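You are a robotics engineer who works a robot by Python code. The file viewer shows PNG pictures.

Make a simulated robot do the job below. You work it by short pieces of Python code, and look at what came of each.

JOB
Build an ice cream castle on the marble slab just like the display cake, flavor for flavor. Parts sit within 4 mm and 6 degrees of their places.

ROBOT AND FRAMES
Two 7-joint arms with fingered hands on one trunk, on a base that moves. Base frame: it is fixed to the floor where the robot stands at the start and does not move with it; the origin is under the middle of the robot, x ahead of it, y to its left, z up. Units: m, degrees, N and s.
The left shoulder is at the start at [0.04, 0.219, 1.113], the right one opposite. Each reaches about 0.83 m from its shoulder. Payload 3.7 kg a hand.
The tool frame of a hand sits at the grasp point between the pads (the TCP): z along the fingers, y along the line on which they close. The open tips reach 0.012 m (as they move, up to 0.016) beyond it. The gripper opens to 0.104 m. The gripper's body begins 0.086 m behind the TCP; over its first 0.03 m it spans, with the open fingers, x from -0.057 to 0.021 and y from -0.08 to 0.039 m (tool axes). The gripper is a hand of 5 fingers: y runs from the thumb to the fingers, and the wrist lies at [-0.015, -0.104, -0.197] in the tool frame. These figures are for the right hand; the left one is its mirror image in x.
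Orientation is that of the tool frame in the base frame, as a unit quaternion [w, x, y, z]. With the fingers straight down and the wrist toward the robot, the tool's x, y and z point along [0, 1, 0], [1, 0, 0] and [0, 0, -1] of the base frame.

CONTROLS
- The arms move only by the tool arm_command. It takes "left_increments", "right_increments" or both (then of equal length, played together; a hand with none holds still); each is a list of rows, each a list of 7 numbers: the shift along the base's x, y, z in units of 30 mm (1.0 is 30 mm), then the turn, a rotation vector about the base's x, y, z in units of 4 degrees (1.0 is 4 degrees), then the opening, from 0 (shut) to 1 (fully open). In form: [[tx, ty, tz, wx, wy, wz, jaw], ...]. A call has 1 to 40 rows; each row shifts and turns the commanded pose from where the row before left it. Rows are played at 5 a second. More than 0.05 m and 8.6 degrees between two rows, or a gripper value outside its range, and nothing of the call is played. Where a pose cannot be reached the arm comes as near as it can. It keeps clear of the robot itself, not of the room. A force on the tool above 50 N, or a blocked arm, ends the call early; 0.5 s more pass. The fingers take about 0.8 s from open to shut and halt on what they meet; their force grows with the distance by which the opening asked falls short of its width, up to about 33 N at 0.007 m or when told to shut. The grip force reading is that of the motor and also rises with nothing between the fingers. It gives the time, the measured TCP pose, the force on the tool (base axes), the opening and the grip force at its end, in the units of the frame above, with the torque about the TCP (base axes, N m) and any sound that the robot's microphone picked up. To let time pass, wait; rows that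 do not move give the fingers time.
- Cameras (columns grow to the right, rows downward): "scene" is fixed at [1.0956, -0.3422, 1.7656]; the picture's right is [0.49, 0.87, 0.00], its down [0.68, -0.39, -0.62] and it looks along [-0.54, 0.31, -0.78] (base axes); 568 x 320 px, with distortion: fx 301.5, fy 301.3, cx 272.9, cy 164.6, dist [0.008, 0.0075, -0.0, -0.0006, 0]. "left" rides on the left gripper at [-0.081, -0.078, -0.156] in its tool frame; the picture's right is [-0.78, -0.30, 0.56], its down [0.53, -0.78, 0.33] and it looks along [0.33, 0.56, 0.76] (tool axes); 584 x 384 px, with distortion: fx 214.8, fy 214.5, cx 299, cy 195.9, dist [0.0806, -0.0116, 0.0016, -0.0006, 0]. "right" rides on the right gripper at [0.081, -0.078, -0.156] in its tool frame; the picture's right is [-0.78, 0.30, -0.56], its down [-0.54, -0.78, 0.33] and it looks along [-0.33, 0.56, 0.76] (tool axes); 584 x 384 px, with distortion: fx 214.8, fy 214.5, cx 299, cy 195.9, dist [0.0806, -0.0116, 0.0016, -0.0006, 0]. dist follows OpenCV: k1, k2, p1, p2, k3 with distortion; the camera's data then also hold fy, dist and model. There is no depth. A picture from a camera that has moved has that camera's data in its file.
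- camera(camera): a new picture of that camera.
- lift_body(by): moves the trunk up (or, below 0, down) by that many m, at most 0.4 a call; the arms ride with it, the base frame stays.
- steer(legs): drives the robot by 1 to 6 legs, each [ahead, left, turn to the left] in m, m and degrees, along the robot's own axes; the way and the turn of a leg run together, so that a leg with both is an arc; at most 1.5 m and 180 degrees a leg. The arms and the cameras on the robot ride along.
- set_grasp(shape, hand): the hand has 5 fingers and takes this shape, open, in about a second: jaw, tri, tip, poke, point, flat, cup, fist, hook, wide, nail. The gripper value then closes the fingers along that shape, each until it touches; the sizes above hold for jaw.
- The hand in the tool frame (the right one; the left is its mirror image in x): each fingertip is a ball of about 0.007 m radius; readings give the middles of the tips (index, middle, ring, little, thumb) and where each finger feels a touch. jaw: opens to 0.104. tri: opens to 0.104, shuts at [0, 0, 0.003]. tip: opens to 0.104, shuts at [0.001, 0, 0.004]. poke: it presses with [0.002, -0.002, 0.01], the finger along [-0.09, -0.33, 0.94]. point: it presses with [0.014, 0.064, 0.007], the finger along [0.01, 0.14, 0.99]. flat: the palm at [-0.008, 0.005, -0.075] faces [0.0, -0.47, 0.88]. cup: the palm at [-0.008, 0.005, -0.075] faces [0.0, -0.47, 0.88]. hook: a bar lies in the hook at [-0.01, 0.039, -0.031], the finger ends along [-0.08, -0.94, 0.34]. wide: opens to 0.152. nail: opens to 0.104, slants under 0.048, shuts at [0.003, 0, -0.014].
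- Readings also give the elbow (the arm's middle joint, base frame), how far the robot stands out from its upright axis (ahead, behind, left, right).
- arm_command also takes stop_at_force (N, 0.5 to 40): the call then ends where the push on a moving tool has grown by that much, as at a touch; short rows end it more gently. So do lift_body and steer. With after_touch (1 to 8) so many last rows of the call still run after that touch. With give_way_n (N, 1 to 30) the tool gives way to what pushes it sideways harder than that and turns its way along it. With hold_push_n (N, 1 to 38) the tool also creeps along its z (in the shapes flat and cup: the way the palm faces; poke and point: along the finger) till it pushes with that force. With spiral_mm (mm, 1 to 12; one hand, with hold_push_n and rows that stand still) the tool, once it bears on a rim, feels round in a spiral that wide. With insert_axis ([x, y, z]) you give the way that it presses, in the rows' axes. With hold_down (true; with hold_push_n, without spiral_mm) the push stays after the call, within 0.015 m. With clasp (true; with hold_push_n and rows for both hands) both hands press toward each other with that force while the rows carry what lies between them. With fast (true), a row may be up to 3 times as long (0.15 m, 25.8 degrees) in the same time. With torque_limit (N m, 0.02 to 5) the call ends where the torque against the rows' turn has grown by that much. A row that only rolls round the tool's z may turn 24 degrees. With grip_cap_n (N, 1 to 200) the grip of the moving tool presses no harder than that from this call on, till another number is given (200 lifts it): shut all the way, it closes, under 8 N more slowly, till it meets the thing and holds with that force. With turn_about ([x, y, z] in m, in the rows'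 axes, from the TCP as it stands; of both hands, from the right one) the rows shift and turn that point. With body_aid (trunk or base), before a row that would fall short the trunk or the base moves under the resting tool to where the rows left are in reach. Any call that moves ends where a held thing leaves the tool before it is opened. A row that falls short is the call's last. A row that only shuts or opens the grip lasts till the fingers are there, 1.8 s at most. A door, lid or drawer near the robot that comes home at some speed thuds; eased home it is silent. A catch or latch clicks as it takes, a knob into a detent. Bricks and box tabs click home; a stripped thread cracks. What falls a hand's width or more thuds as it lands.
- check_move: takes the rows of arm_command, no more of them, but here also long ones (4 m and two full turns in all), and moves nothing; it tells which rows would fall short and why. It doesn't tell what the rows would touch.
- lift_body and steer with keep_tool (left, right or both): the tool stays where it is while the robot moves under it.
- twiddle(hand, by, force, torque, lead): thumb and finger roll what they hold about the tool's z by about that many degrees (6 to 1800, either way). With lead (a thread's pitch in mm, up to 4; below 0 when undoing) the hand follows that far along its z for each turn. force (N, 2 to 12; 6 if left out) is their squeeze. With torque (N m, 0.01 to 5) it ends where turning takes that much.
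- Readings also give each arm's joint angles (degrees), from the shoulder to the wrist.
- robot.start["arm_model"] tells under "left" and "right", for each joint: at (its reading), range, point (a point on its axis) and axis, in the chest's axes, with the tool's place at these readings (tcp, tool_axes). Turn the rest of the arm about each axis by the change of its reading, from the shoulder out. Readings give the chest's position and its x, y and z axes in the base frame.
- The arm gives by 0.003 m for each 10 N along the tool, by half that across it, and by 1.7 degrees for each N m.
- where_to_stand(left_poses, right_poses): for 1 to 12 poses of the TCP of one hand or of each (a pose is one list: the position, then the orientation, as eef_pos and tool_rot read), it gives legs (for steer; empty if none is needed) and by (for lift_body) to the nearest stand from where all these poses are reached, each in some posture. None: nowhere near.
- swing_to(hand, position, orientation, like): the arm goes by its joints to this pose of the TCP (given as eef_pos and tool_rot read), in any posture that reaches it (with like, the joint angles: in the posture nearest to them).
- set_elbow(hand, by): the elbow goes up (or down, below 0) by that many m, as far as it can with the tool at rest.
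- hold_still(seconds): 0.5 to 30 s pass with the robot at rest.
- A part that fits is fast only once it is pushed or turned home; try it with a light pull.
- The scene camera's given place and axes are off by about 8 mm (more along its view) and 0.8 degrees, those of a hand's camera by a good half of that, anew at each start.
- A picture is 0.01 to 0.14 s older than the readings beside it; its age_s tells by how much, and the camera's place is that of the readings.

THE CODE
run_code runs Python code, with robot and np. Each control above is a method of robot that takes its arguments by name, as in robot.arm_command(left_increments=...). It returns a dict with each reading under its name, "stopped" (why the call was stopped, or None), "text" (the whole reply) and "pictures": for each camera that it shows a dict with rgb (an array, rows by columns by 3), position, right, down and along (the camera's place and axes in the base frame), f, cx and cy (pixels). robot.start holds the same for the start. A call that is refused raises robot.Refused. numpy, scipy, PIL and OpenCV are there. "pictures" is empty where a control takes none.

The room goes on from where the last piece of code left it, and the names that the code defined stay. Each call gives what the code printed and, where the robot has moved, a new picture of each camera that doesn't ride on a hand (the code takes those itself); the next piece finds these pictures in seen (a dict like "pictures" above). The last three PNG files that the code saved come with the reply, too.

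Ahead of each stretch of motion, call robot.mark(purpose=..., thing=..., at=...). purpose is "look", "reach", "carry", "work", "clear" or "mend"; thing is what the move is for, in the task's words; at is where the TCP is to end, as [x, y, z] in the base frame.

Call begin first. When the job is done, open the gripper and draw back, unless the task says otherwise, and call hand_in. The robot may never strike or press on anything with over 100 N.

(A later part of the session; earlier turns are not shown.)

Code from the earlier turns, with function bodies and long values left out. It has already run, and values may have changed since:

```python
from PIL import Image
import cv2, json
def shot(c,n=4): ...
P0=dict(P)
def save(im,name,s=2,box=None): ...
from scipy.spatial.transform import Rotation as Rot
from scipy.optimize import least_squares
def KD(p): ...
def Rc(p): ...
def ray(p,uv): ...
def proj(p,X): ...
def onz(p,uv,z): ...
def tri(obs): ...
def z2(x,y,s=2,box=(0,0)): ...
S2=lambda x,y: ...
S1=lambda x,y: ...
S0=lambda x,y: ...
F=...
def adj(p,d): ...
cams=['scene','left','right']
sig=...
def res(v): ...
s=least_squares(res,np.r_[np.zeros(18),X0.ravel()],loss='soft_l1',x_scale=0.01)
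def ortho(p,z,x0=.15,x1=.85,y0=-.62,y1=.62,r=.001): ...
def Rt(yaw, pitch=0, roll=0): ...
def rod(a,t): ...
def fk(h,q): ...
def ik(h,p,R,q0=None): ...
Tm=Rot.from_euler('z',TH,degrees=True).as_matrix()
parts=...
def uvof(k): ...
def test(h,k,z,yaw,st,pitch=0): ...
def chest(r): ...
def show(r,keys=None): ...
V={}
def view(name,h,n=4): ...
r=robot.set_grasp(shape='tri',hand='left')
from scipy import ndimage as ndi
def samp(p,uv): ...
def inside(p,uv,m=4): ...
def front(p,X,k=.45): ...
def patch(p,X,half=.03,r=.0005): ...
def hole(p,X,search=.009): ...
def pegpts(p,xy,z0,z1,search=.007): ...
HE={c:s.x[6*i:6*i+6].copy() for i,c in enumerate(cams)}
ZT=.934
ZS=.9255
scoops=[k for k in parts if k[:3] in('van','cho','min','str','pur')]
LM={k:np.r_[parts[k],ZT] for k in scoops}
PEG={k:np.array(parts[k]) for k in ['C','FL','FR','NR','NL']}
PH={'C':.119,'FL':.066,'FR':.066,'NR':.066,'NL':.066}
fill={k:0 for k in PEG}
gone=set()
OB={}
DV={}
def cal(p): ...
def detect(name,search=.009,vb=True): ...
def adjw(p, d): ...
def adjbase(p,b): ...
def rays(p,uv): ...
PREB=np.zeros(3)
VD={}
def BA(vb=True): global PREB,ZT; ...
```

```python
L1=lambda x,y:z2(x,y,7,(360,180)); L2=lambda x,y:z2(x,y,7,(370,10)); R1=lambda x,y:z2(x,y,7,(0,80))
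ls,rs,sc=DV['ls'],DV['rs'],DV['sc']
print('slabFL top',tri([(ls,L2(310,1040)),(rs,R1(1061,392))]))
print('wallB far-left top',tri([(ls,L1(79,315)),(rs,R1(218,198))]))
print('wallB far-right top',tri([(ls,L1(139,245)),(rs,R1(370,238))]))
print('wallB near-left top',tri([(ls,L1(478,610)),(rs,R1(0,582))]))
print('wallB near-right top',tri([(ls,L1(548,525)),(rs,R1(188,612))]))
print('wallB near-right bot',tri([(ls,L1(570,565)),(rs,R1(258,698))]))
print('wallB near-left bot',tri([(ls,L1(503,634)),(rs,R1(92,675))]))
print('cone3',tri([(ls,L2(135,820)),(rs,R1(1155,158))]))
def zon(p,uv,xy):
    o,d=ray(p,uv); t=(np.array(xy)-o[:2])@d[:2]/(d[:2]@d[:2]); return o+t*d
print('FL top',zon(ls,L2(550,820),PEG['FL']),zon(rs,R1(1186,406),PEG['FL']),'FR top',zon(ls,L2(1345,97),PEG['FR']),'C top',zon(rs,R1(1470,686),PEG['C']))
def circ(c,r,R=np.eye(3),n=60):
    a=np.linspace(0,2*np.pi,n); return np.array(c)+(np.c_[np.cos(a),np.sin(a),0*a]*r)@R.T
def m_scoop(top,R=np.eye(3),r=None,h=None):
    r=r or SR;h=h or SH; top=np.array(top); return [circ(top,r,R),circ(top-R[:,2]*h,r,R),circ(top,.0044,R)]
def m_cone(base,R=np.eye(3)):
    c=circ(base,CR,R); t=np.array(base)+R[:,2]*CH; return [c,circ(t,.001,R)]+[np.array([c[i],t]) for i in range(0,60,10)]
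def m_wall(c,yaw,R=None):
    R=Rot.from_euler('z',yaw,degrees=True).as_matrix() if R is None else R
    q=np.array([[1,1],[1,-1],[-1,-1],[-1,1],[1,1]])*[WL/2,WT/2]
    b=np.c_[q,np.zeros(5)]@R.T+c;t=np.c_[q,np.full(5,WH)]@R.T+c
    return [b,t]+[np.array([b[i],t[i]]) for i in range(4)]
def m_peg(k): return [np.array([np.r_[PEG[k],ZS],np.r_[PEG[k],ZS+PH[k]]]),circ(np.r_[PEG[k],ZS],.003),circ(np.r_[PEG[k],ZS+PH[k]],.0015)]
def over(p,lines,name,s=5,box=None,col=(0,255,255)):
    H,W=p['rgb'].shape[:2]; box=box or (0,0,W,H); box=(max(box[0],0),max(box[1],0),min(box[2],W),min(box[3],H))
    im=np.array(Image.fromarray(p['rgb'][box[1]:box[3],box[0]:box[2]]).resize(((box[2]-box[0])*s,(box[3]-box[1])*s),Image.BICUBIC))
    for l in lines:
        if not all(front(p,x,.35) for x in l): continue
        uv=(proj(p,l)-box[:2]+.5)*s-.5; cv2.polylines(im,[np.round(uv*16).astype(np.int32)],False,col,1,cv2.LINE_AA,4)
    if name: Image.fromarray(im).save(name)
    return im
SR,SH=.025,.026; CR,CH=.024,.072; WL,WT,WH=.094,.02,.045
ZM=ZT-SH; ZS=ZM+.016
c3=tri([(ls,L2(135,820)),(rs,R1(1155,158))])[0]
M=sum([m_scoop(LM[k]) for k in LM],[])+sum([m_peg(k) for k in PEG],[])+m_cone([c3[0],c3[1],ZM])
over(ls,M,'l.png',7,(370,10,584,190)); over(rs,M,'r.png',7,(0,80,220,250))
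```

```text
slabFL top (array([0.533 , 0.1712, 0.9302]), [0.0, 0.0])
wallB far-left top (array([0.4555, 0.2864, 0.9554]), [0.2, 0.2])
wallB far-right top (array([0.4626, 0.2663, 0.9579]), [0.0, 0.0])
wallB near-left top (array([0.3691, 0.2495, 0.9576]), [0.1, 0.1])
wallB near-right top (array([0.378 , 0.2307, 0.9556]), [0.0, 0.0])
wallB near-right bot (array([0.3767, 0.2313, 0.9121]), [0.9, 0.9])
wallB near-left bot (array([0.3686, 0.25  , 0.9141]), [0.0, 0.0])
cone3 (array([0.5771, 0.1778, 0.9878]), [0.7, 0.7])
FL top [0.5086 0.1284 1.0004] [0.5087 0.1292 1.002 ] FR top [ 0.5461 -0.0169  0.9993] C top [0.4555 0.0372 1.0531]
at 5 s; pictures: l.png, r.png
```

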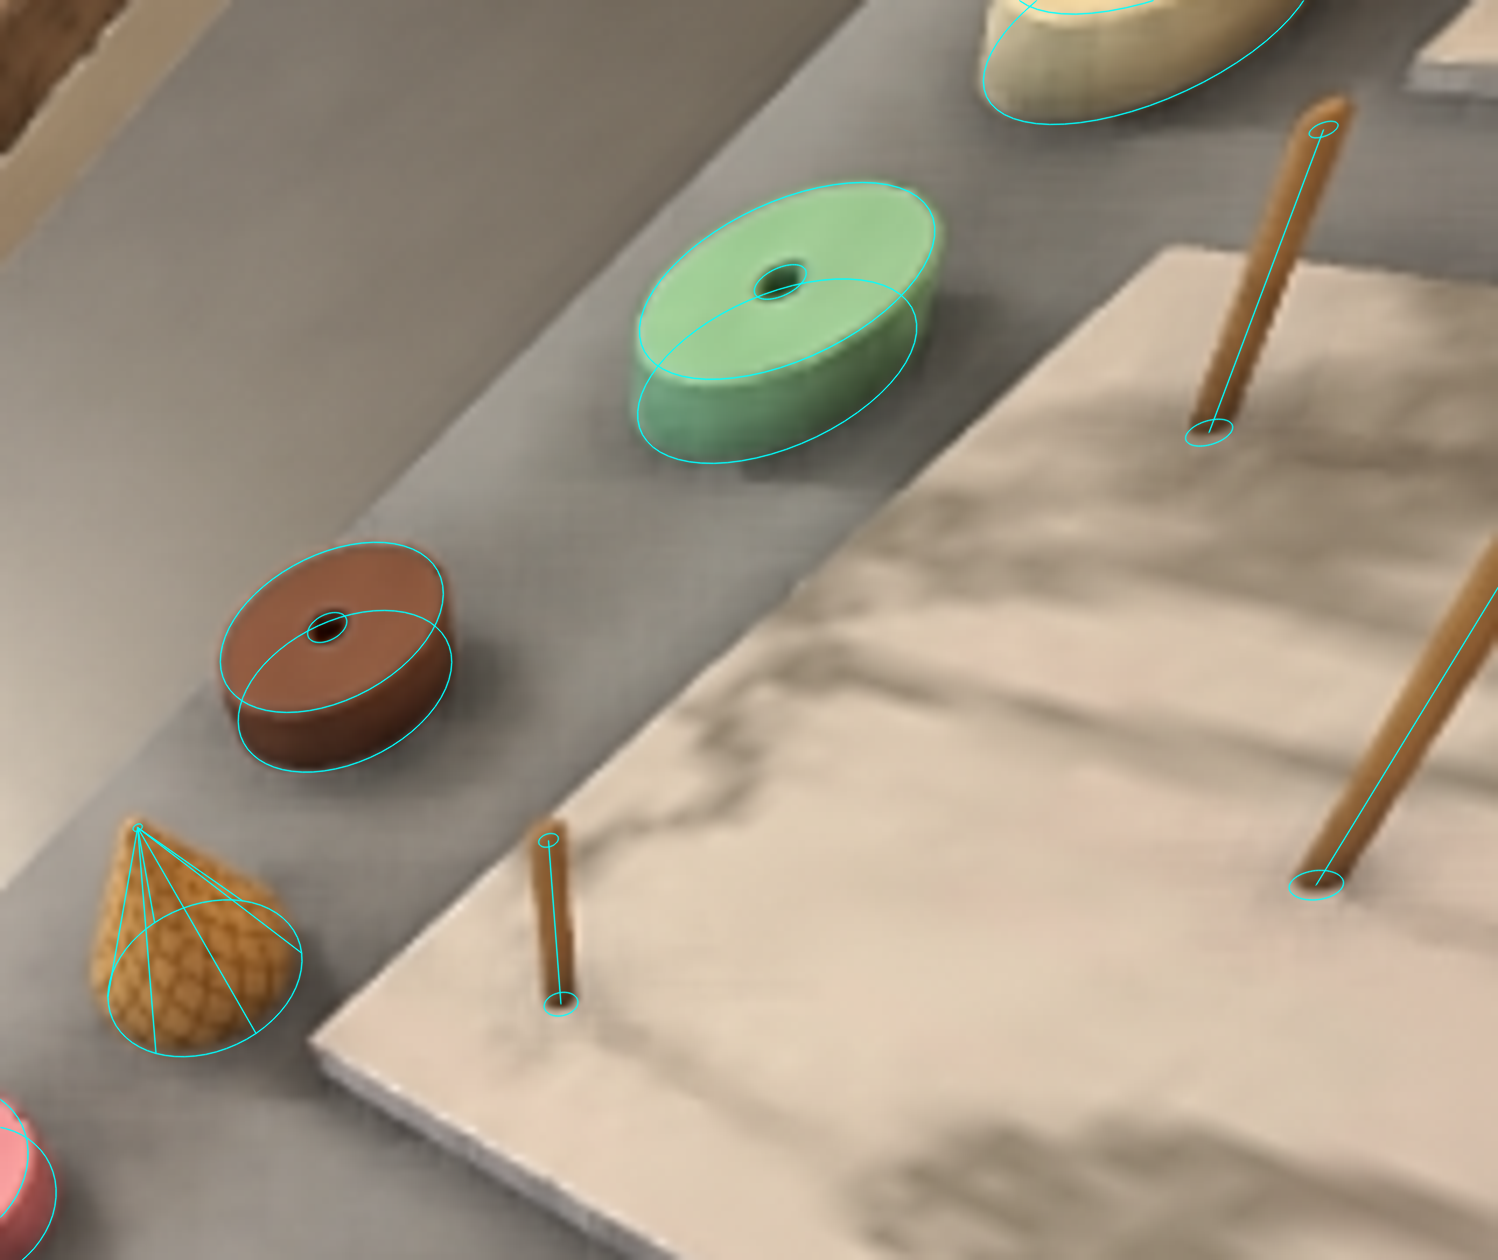

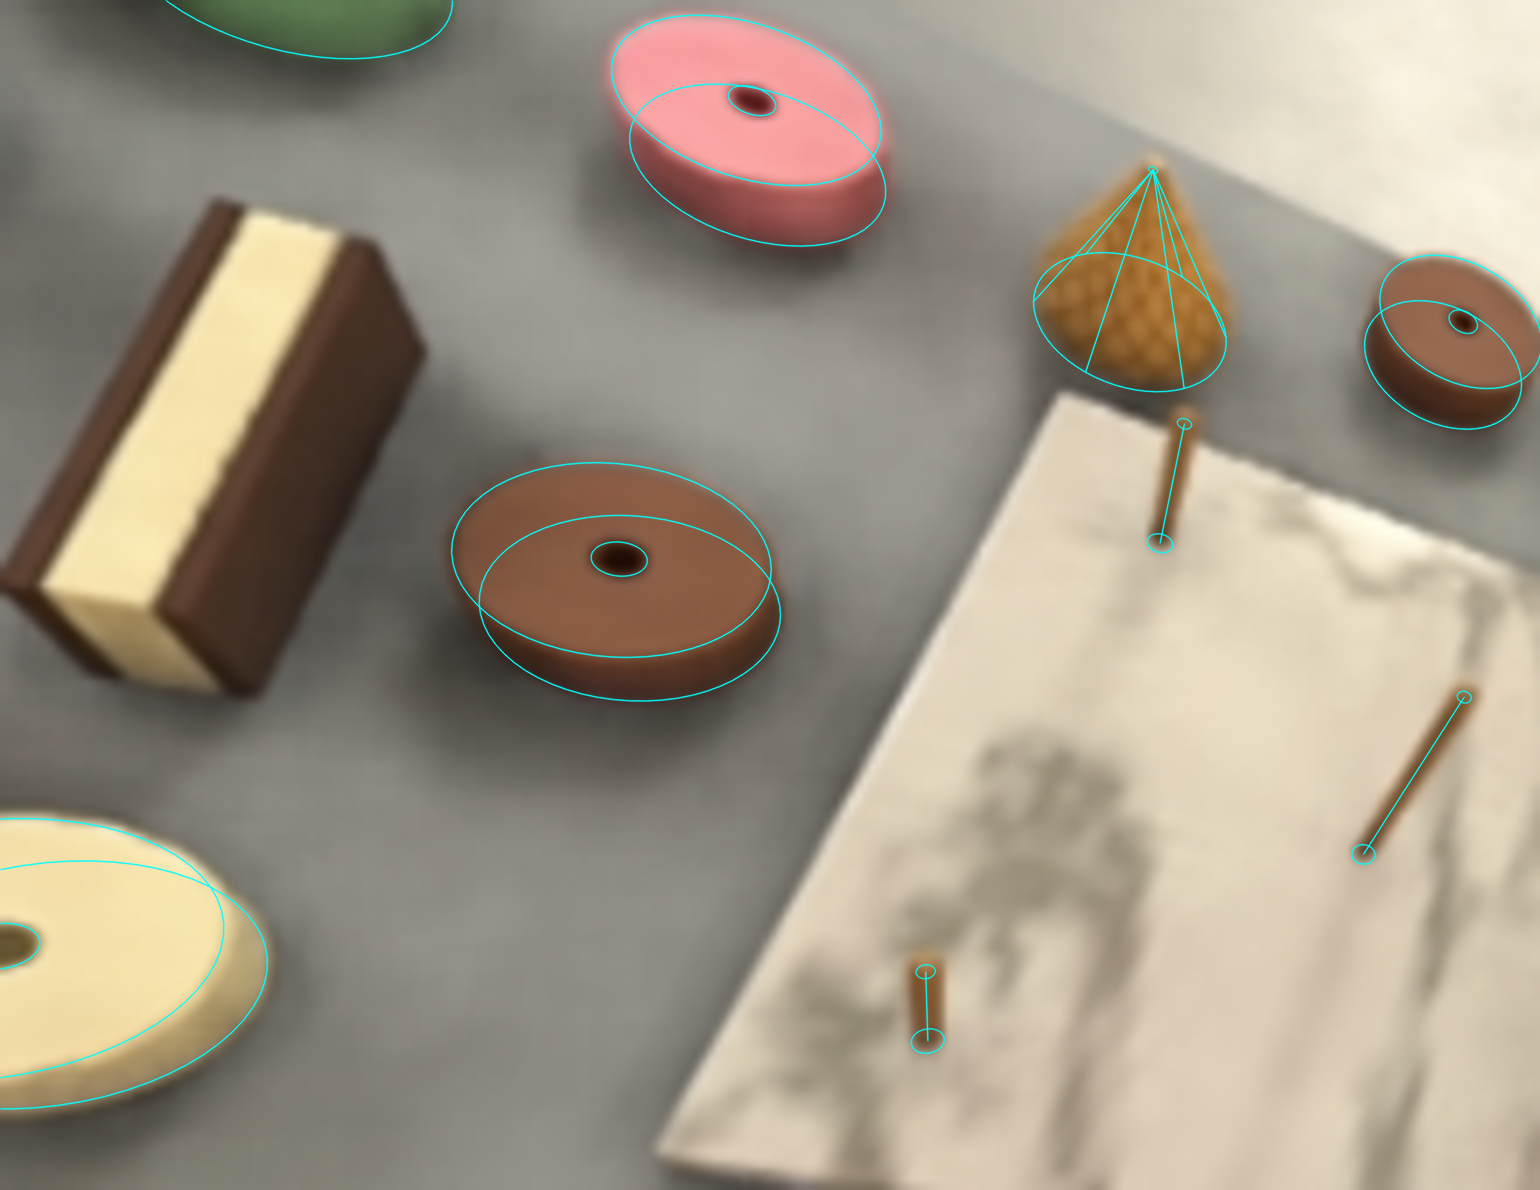

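```python
SR,SH=.026,.0255; CR,CH=.0235,.074; WL,WT,WH=.094,.021,.044
ZM=ZT-SH; ZS=ZT-.008; PH={'C':.12,'FL':.068,'FR':.068,'NR':.068,'NL':.068}
D={k:tri([(DV[{'scene':'sc','right':'rs'}[c]],uv) for c,uv in F[k].items()]) for k in ['dC','dFL','dNL','dFR']}
for k in D: print(k,*D[k])
dNR=onz(sc,S1(128,368),1.047); print(dNR)
dc=(D['dFL'][0]+D['dNL'][0]+D['dFR'][0]+dNR)[:2]/4
a=D['dFL'][0]-D['dNL'][0]+D['dFR'][0]-dNR; b=D['dFL'][0]-D['dFR'][0]+D['dNL'][0]-dNR
print(dc,np.degrees(np.arctan2(a[1],a[0])),np.degrees(np.arctan2(b[1],b[0]))-90,np.linalg.norm(a)/2,np.linalg.norm(b)/2)
TH=14.9; Tm=Rot.from_euler('z',TH,degrees=True).as_matrix(); ZD=.9225
def castle(c,z,th=TH):
    T=Rot.from_euler('z',th,degrees=True).as_matrix(); c=np.r_[c,z]; M=[]
    for s1 in(1,-1):
        for s2 in(1,-1):
            q=c+T@[s1*.075,s2*.075,0]; M+=m_scoop(q+[0,0,2*SH])[:2]+m_scoop(q+[0,0,SH])[1:2]+m_cone(q+[0,0,2*SH])[1:2]
        M+=m_wall(c+T@[s1*.075,0,0],th+90)+m_wall(c+T@[0,s1*.075,0],th)
    for i in range(5): M+=[circ(c+[0,0,i*SH],SR)]
    return M+m_cone(c+[0,0,4*SH])[1:2]
M=castle(dc,ZD)
over(sc,M,'s.png',10,(165,130,275,240)); over(DV['r0'],M,'r.png',9,(210,195,350,330)); over(DV['r2'],M,'r2.png',10,(210,205,345,340))
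```

```text
dC [ 0.5241 -0.2252  1.0988] [0.7, 0.7]
dFL [ 0.5745 -0.1331  1.043 ] [1.1, 1.1]
dNL [ 0.432  -0.1728  1.0466] [1.2, 1.2]
dFR [ 0.6159 -0.2795  1.049 ] [0.3, 0.3]
[ 0.4714 -0.3168  1.047 ]
[ 0.5235 -0.2256] 15.01759671460414 15.567859973449117 0.14858019328457817 0.15069390206767658
at 5 s; pictures: s.png, r.png, r2.png
```

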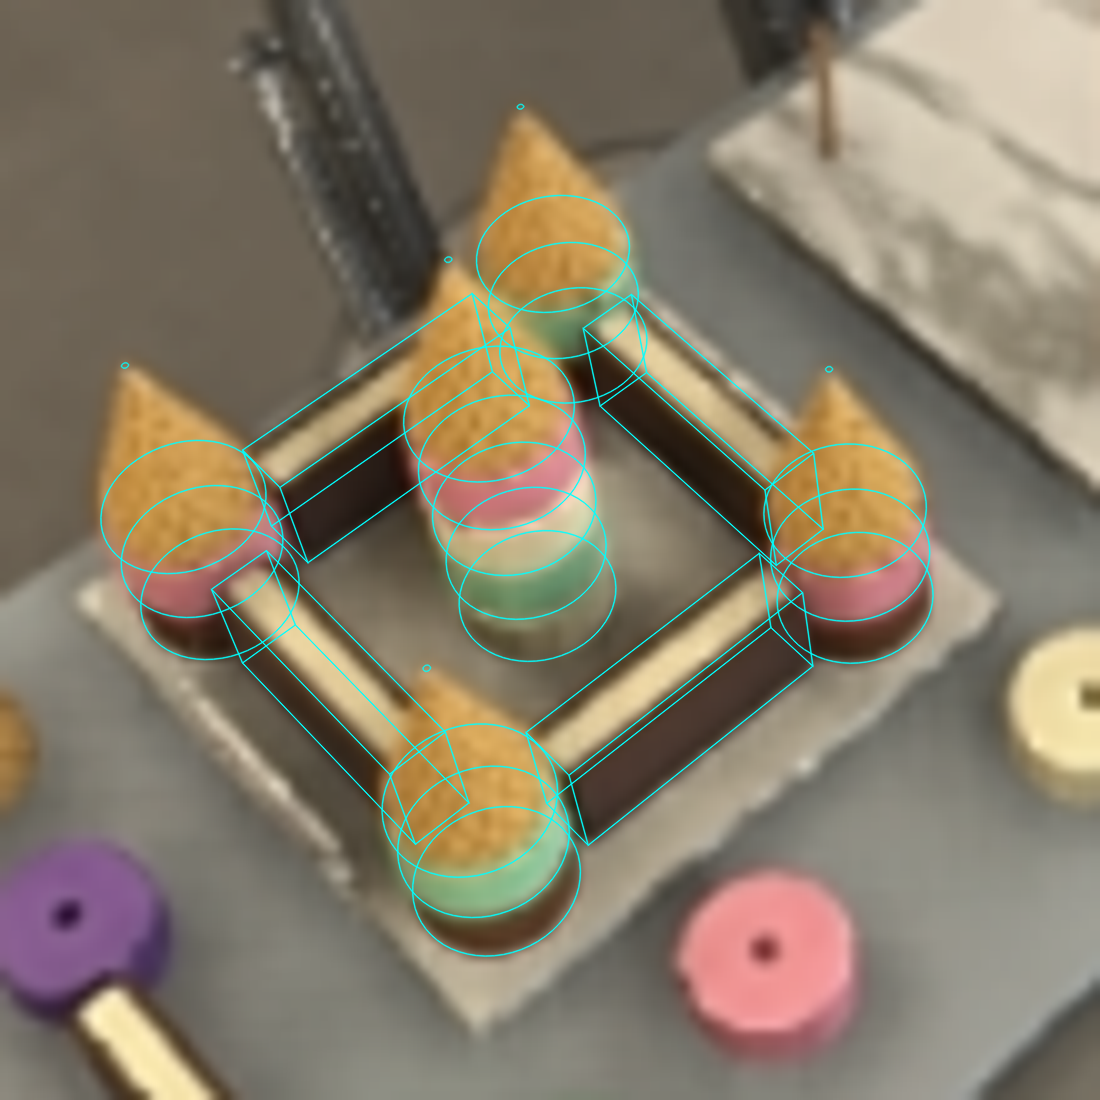

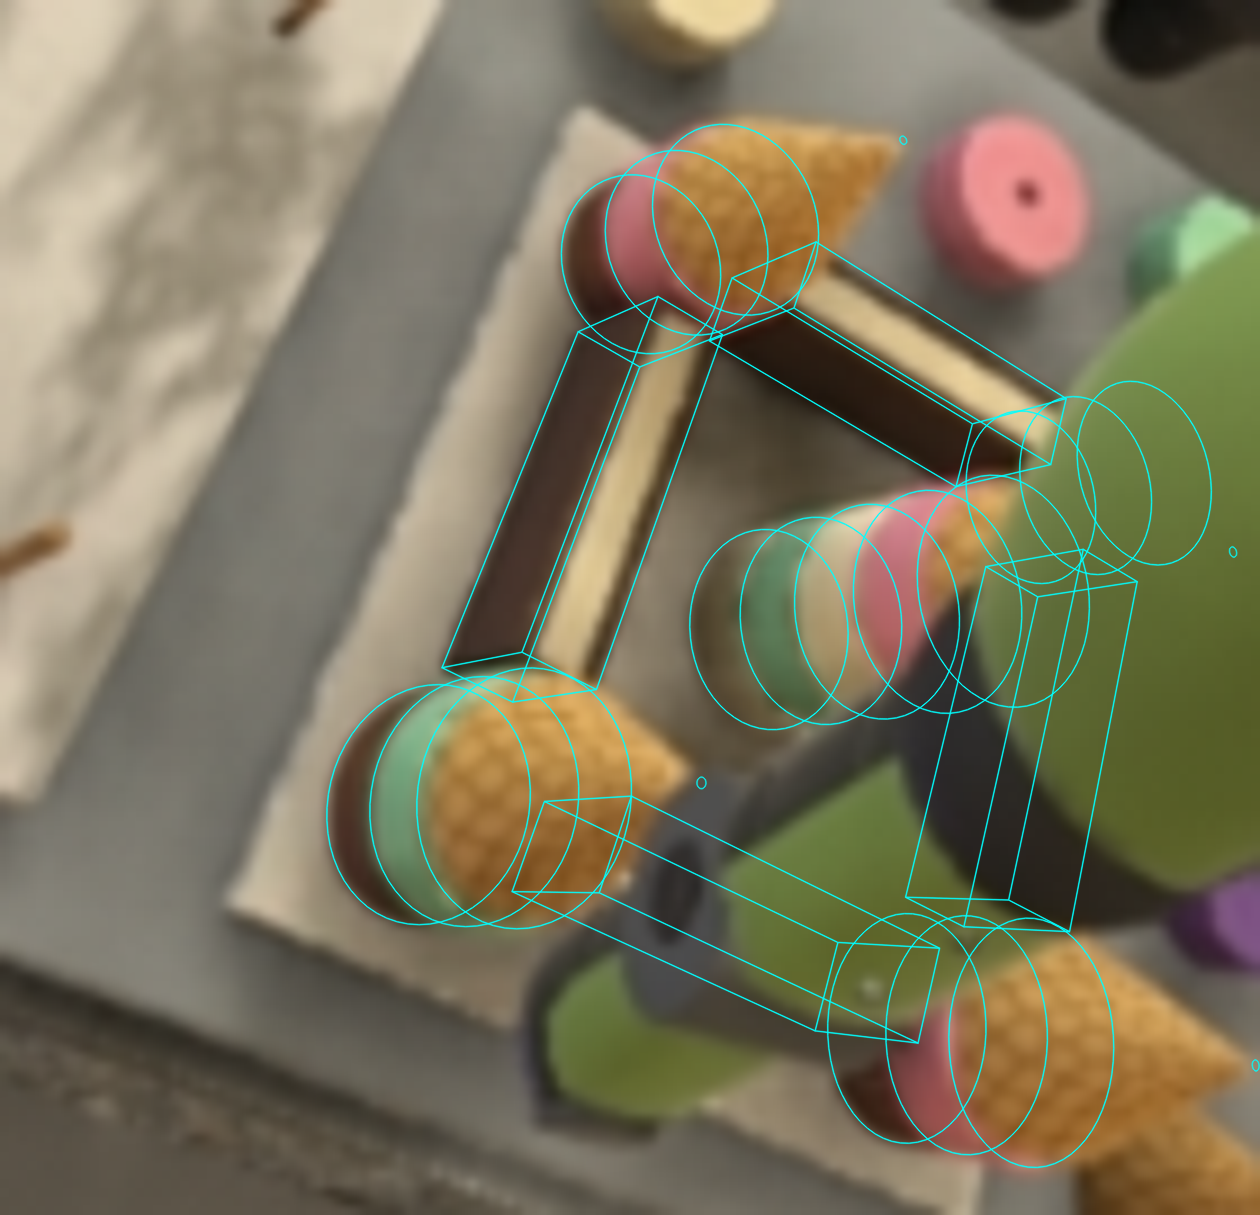

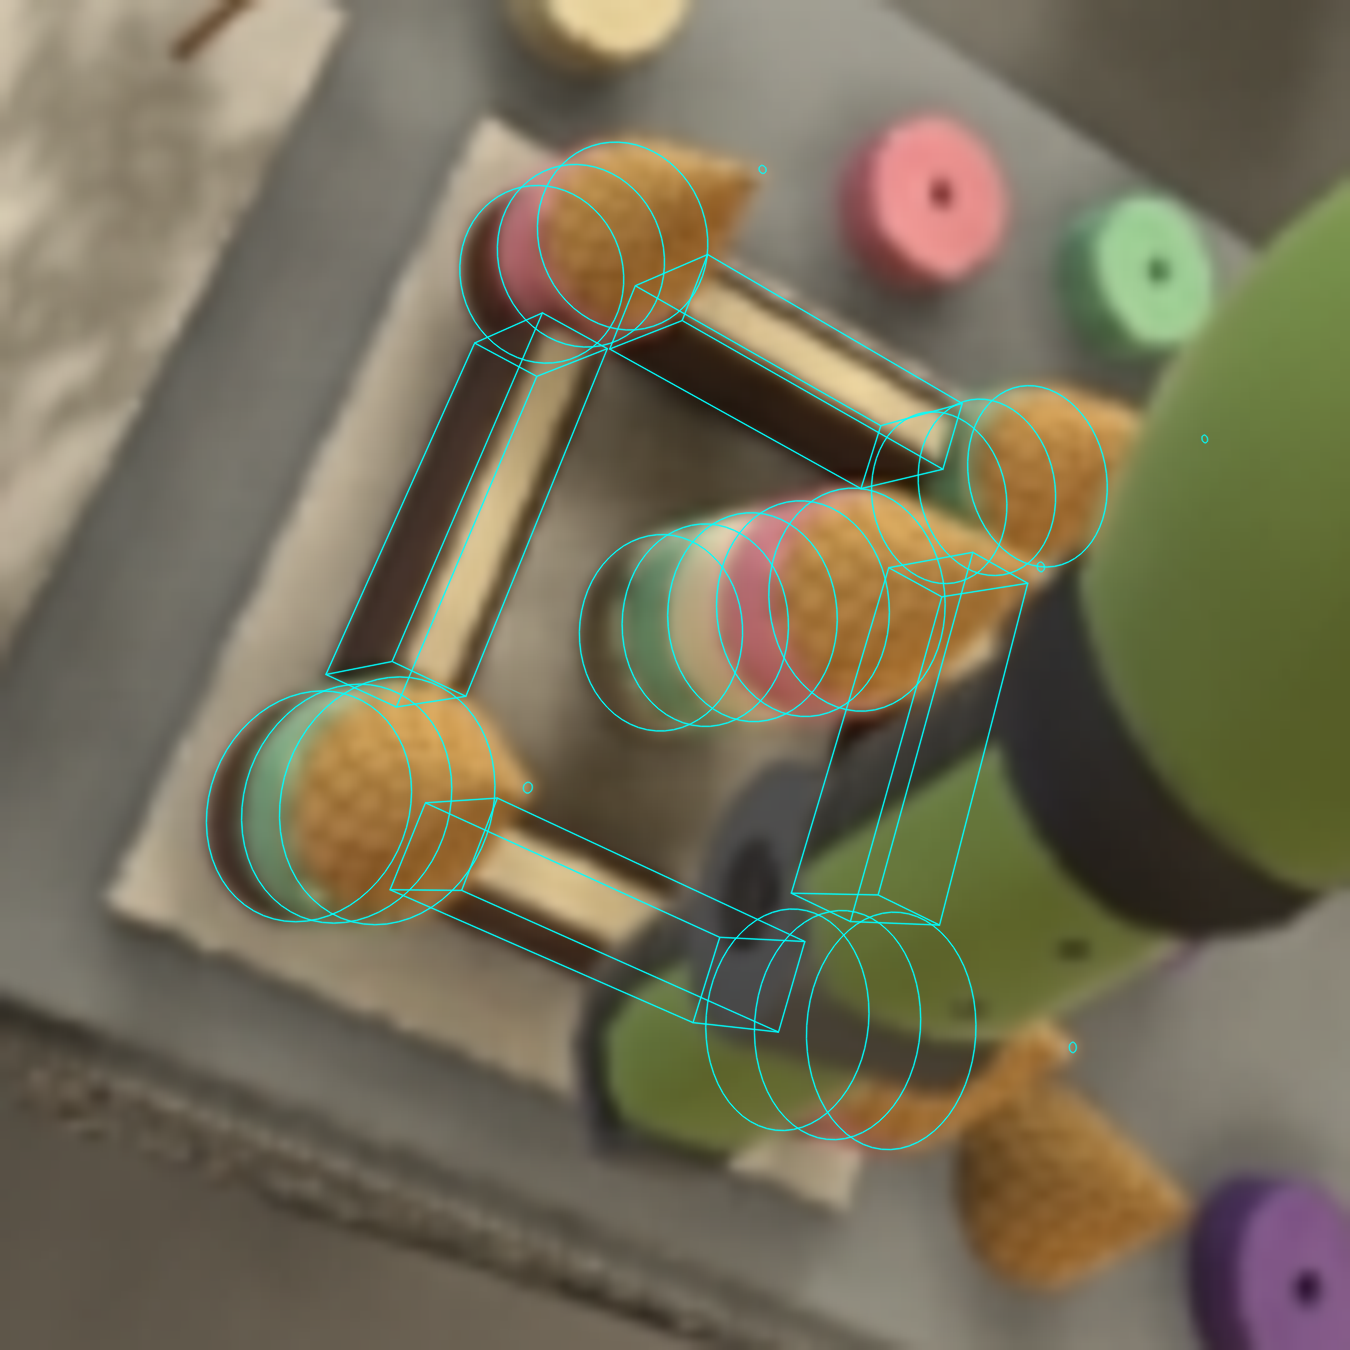

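```python
def q2R(q): return Rot.from_quat([q[1],q[2],q[3],q[0]]).as_matrix()
def pose(r,h): return np.array(r[h+'_eef_pos']),q2R(r[h+'_tool_rot'])
last=r2_=robot.camera(camera='left'); print([k for k in last if k!='text'])
```

```text
['stopped', 'taken', 'pictures']
at 5 s; pictures: none, as the robot has not moved
```

```python
RD=r   # last readings
def toolcam(h):
    # camera in the tool frame (nominal, from readings), then with the mount correction
    p=V[h[0]+'2']; t,R=pose(RD,h); q=dict(p); q['position']=R.T@(p['position']-t); q['right'],q['down'],q['along']=(R.T@Rc(p)).T; return q
TC0={h:toolcam(h) for h in('left','right')}
for h in TC0: print(h,TC0[h]['position'],Rc(TC0[h]).T)
def capsules(h,op):
    g=op/2+.008
    W=np.array([-.015,-.104,-.197]); a=np.array([0,.603,.798])
    C=[(W,W+.075*a,.038,'wrist'),
       ([-.003,-.05,-.125],[.008,.02,-.088],.017,'palm'),([-.028,-.05,-.125],[-.042,.015,-.092],.017,'palm'),([-.015,-.05,-.125],[-.016,.02,-.088],.017,'palm'),
       ([.002,-.045,-.105],[.003,-.03-.45*g,-.058],.019,'thumb'),([.003,-.03-.45*g,-.058],[0,-.012-.85*g,-.022],.012,'thumb'),([0,-.012-.85*g,-.022],[0,-g,.005],.008,'tip'),
       ([.081,-.078,-.156],[.09,-.092,-.175],.02,'cam'),([.09,-.092,-.175],W+.04*a,.01,'cam')]
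    for x0,x1 in((.012,.0085),(-.009,-.0085)):
        C+=[([x0,.025,-.082],[x0,.03+.5*g,-.045],.011,'fing'),([x0,.03+.5*g,-.045],[x1,.018+.8*g,-.018],.01,'fing'),([x1,.018+.8*g,-.018],[x1,g,.005],.008,'tip')]
    for x0,x1,dz in((-.028,-.026,0),(-.047,-.037,-.008)):
        C+=[([x0,.022,-.083+dz],[x0,.03,-.04+dz],.011,'curl'),([x0,.03,-.04+dz],[x1,.005,-.036+dz],.01,'curl'),([x1,.005,-.036+dz],[x1,-.008,-.055+dz],.009,'curl')]
    m=np.array([1 if h=='right' else -1,1,1]); S=[];Rr=[];N=[]
    for A,B,rr,n in C:
        A,B=np.array(A)*m,np.array(B)*m; k=max(2,int(np.linalg.norm(B-A)/(rr*.6))+1)
        for t in np.linspace(0,1,k): S.append(A+(B-A)*t);Rr.append(rr);N.append(n)
    return np.array(S),np.array(Rr),N
def sph_lines(p,S,Rr):
    L=[]
    for c,rr in zip(S,Rr):
        d=c-p['position'];D_=np.linalg.norm(d)
        if D_<rr*1.6: continue
        d/=D_; e=np.cross(d,[.3,.5,.8]);e/=np.linalg.norm(e); L.append(circ(c,rr/np.sqrt(1-(rr/D_)**2),np.c_[e,np.cross(d,e),d],24))
    return L
ims=[]
for h in('left','right'):
    q=adj(TC0[h],HE[h]); S,Rr,N=capsules(h,.102)
    im=over(q,sph_lines(q,S,Rr),None,3,(150,130,450,384) if h=='right' else (130,130,430,384)); ims.append(im)
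    ft=np.array(RD[h+'_fingertips'])[[0,1,4]]
    over(q,sph_lines(q,ft,[.007]*3),h+'t.png',5,(250,150,380,350) if h=='right' else (220,150,350,350))
Image.fromarray(np.hstack(ims)).save('h.png')
```

```text
left [-0.0811 -0.0768 -0.1549] [[-0.7758 -0.2959  0.5573]
 [ 0.5344 -0.7777  0.331 ]
 [ 0.3355  0.5546  0.7615]]
right [ 0.08   -0.0776 -0.1556] [[-0.7762  0.2949 -0.5573]
 [-0.5344 -0.7768  0.3332]
 [-0.3346  0.5565  0.7605]]
at 5 s; pictures: leftt.png, rightt.png, h.png
```

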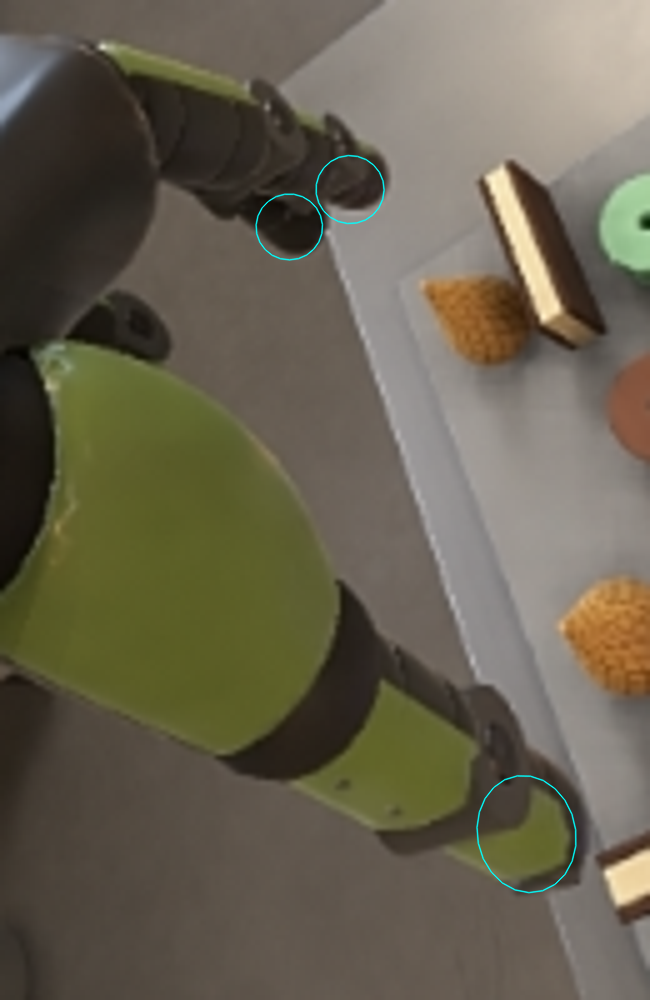

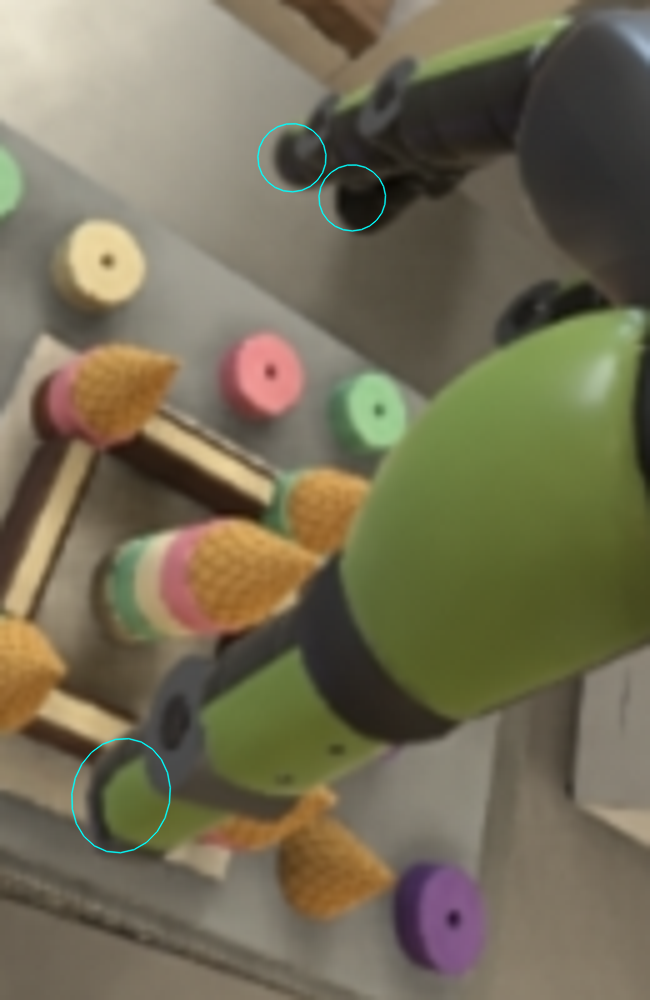

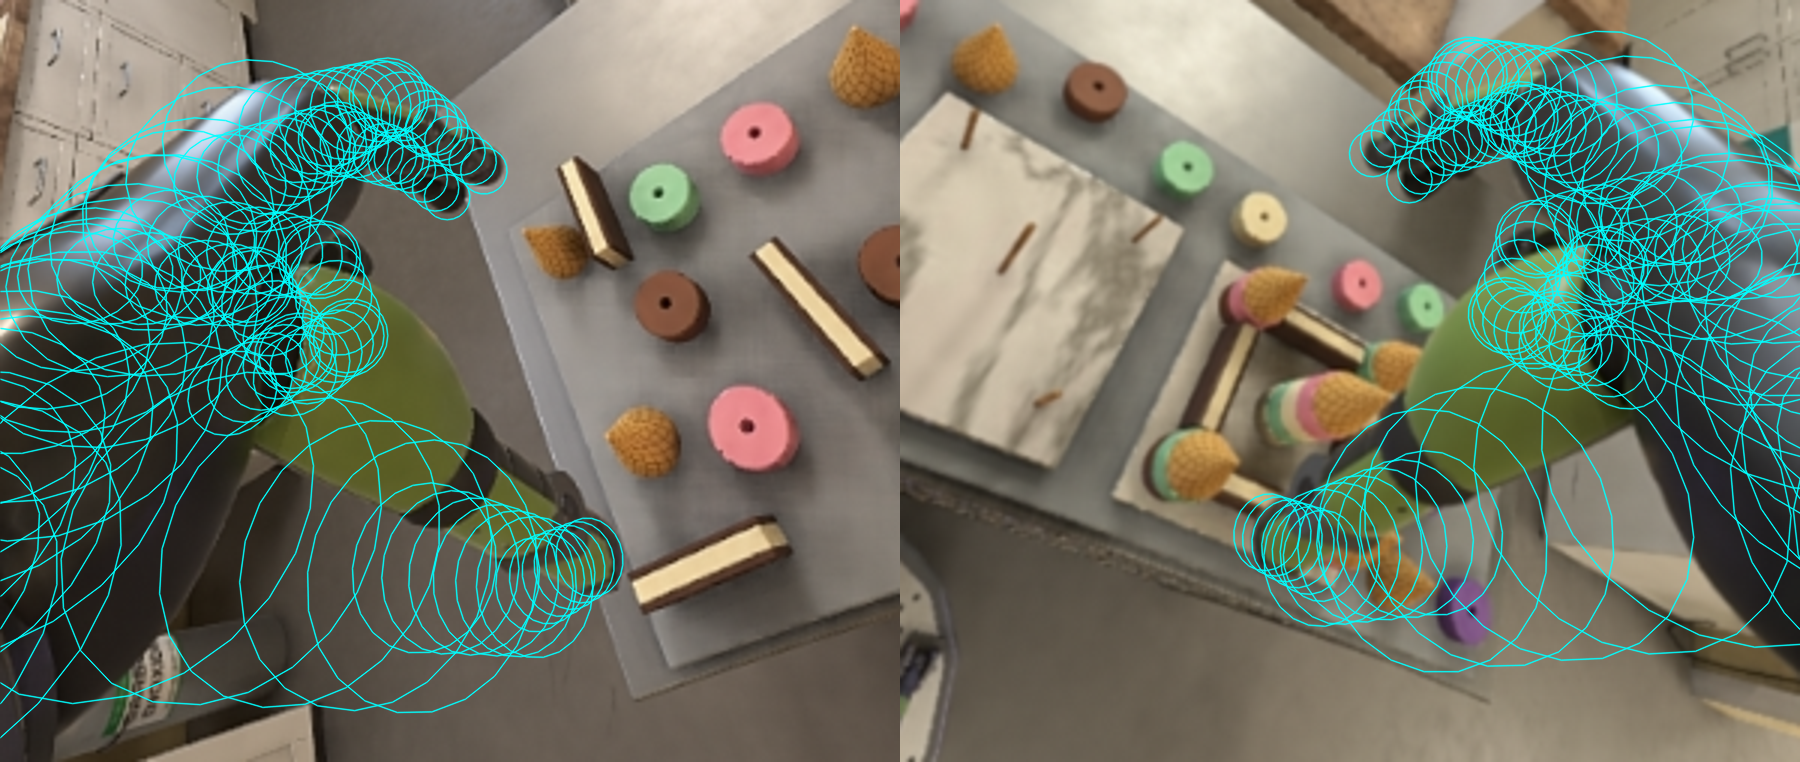

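```python
def onx(p,uv,x):
    o,d=ray(p,uv); return o+d*(x-o[0])/d[0]
q=adj(TC0['left'],HE['left']); LT=lambda x,y:z2(x,y,5,(220,150))
for n,a,b in [('thumb base',(45,340),(-20,620)),('thumb mid',(270,465),(110,700)),('thumb neck',(370,620),(270,775)),('thumb ip',(490,690),(400,850)),('idx mcp',(100,40),(160,180)),('idx pip',(255,80),(250,190)),('idx dip',(335,115),(310,185))]:
    m=LT(*(np.array(a)+b)/2); 
    for x in (0,-.006):
        X=onx(q,m,x); d1=ray(q,LT(*a))[1];d2=ray(q,LT(*b))[1]; print(n,X,'r %.4f'%(np.linalg.norm(X-q['position'])*np.arccos(d1@d2)/2))
```

```text
thumb base [ 0.     -0.0195 -0.0822] r 0.0144
thumb base [-0.006  -0.0234 -0.0874] r 0.0134
thumb mid [ 0.     -0.0286 -0.0579] r 0.0154
thumb mid [-0.006  -0.032  -0.0649] r 0.0143
thumb neck [ 0.     -0.0416 -0.0381] r 0.0105
thumb neck [-0.006  -0.0441 -0.0465] r 0.0097
thumb ip [ 0.     -0.0509 -0.0139] r 0.0114
thumb ip [-0.006  -0.0526 -0.0241] r 0.0106
idx mcp [ 0.      0.0545 -0.0504] r 0.0124
idx mcp [-0.006   0.0453 -0.0579] r 0.0116
idx pip [ 0.      0.0686 -0.0148] r 0.0110
idx pip [-0.006   0.0584 -0.0249] r 0.0102
idx dip [0.     0.0792 0.0125] r 0.0084
idx dip [-0.006   0.0682  0.0005] r 0.0078
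at 5 s; pictures: none, as the robot has not moved
```

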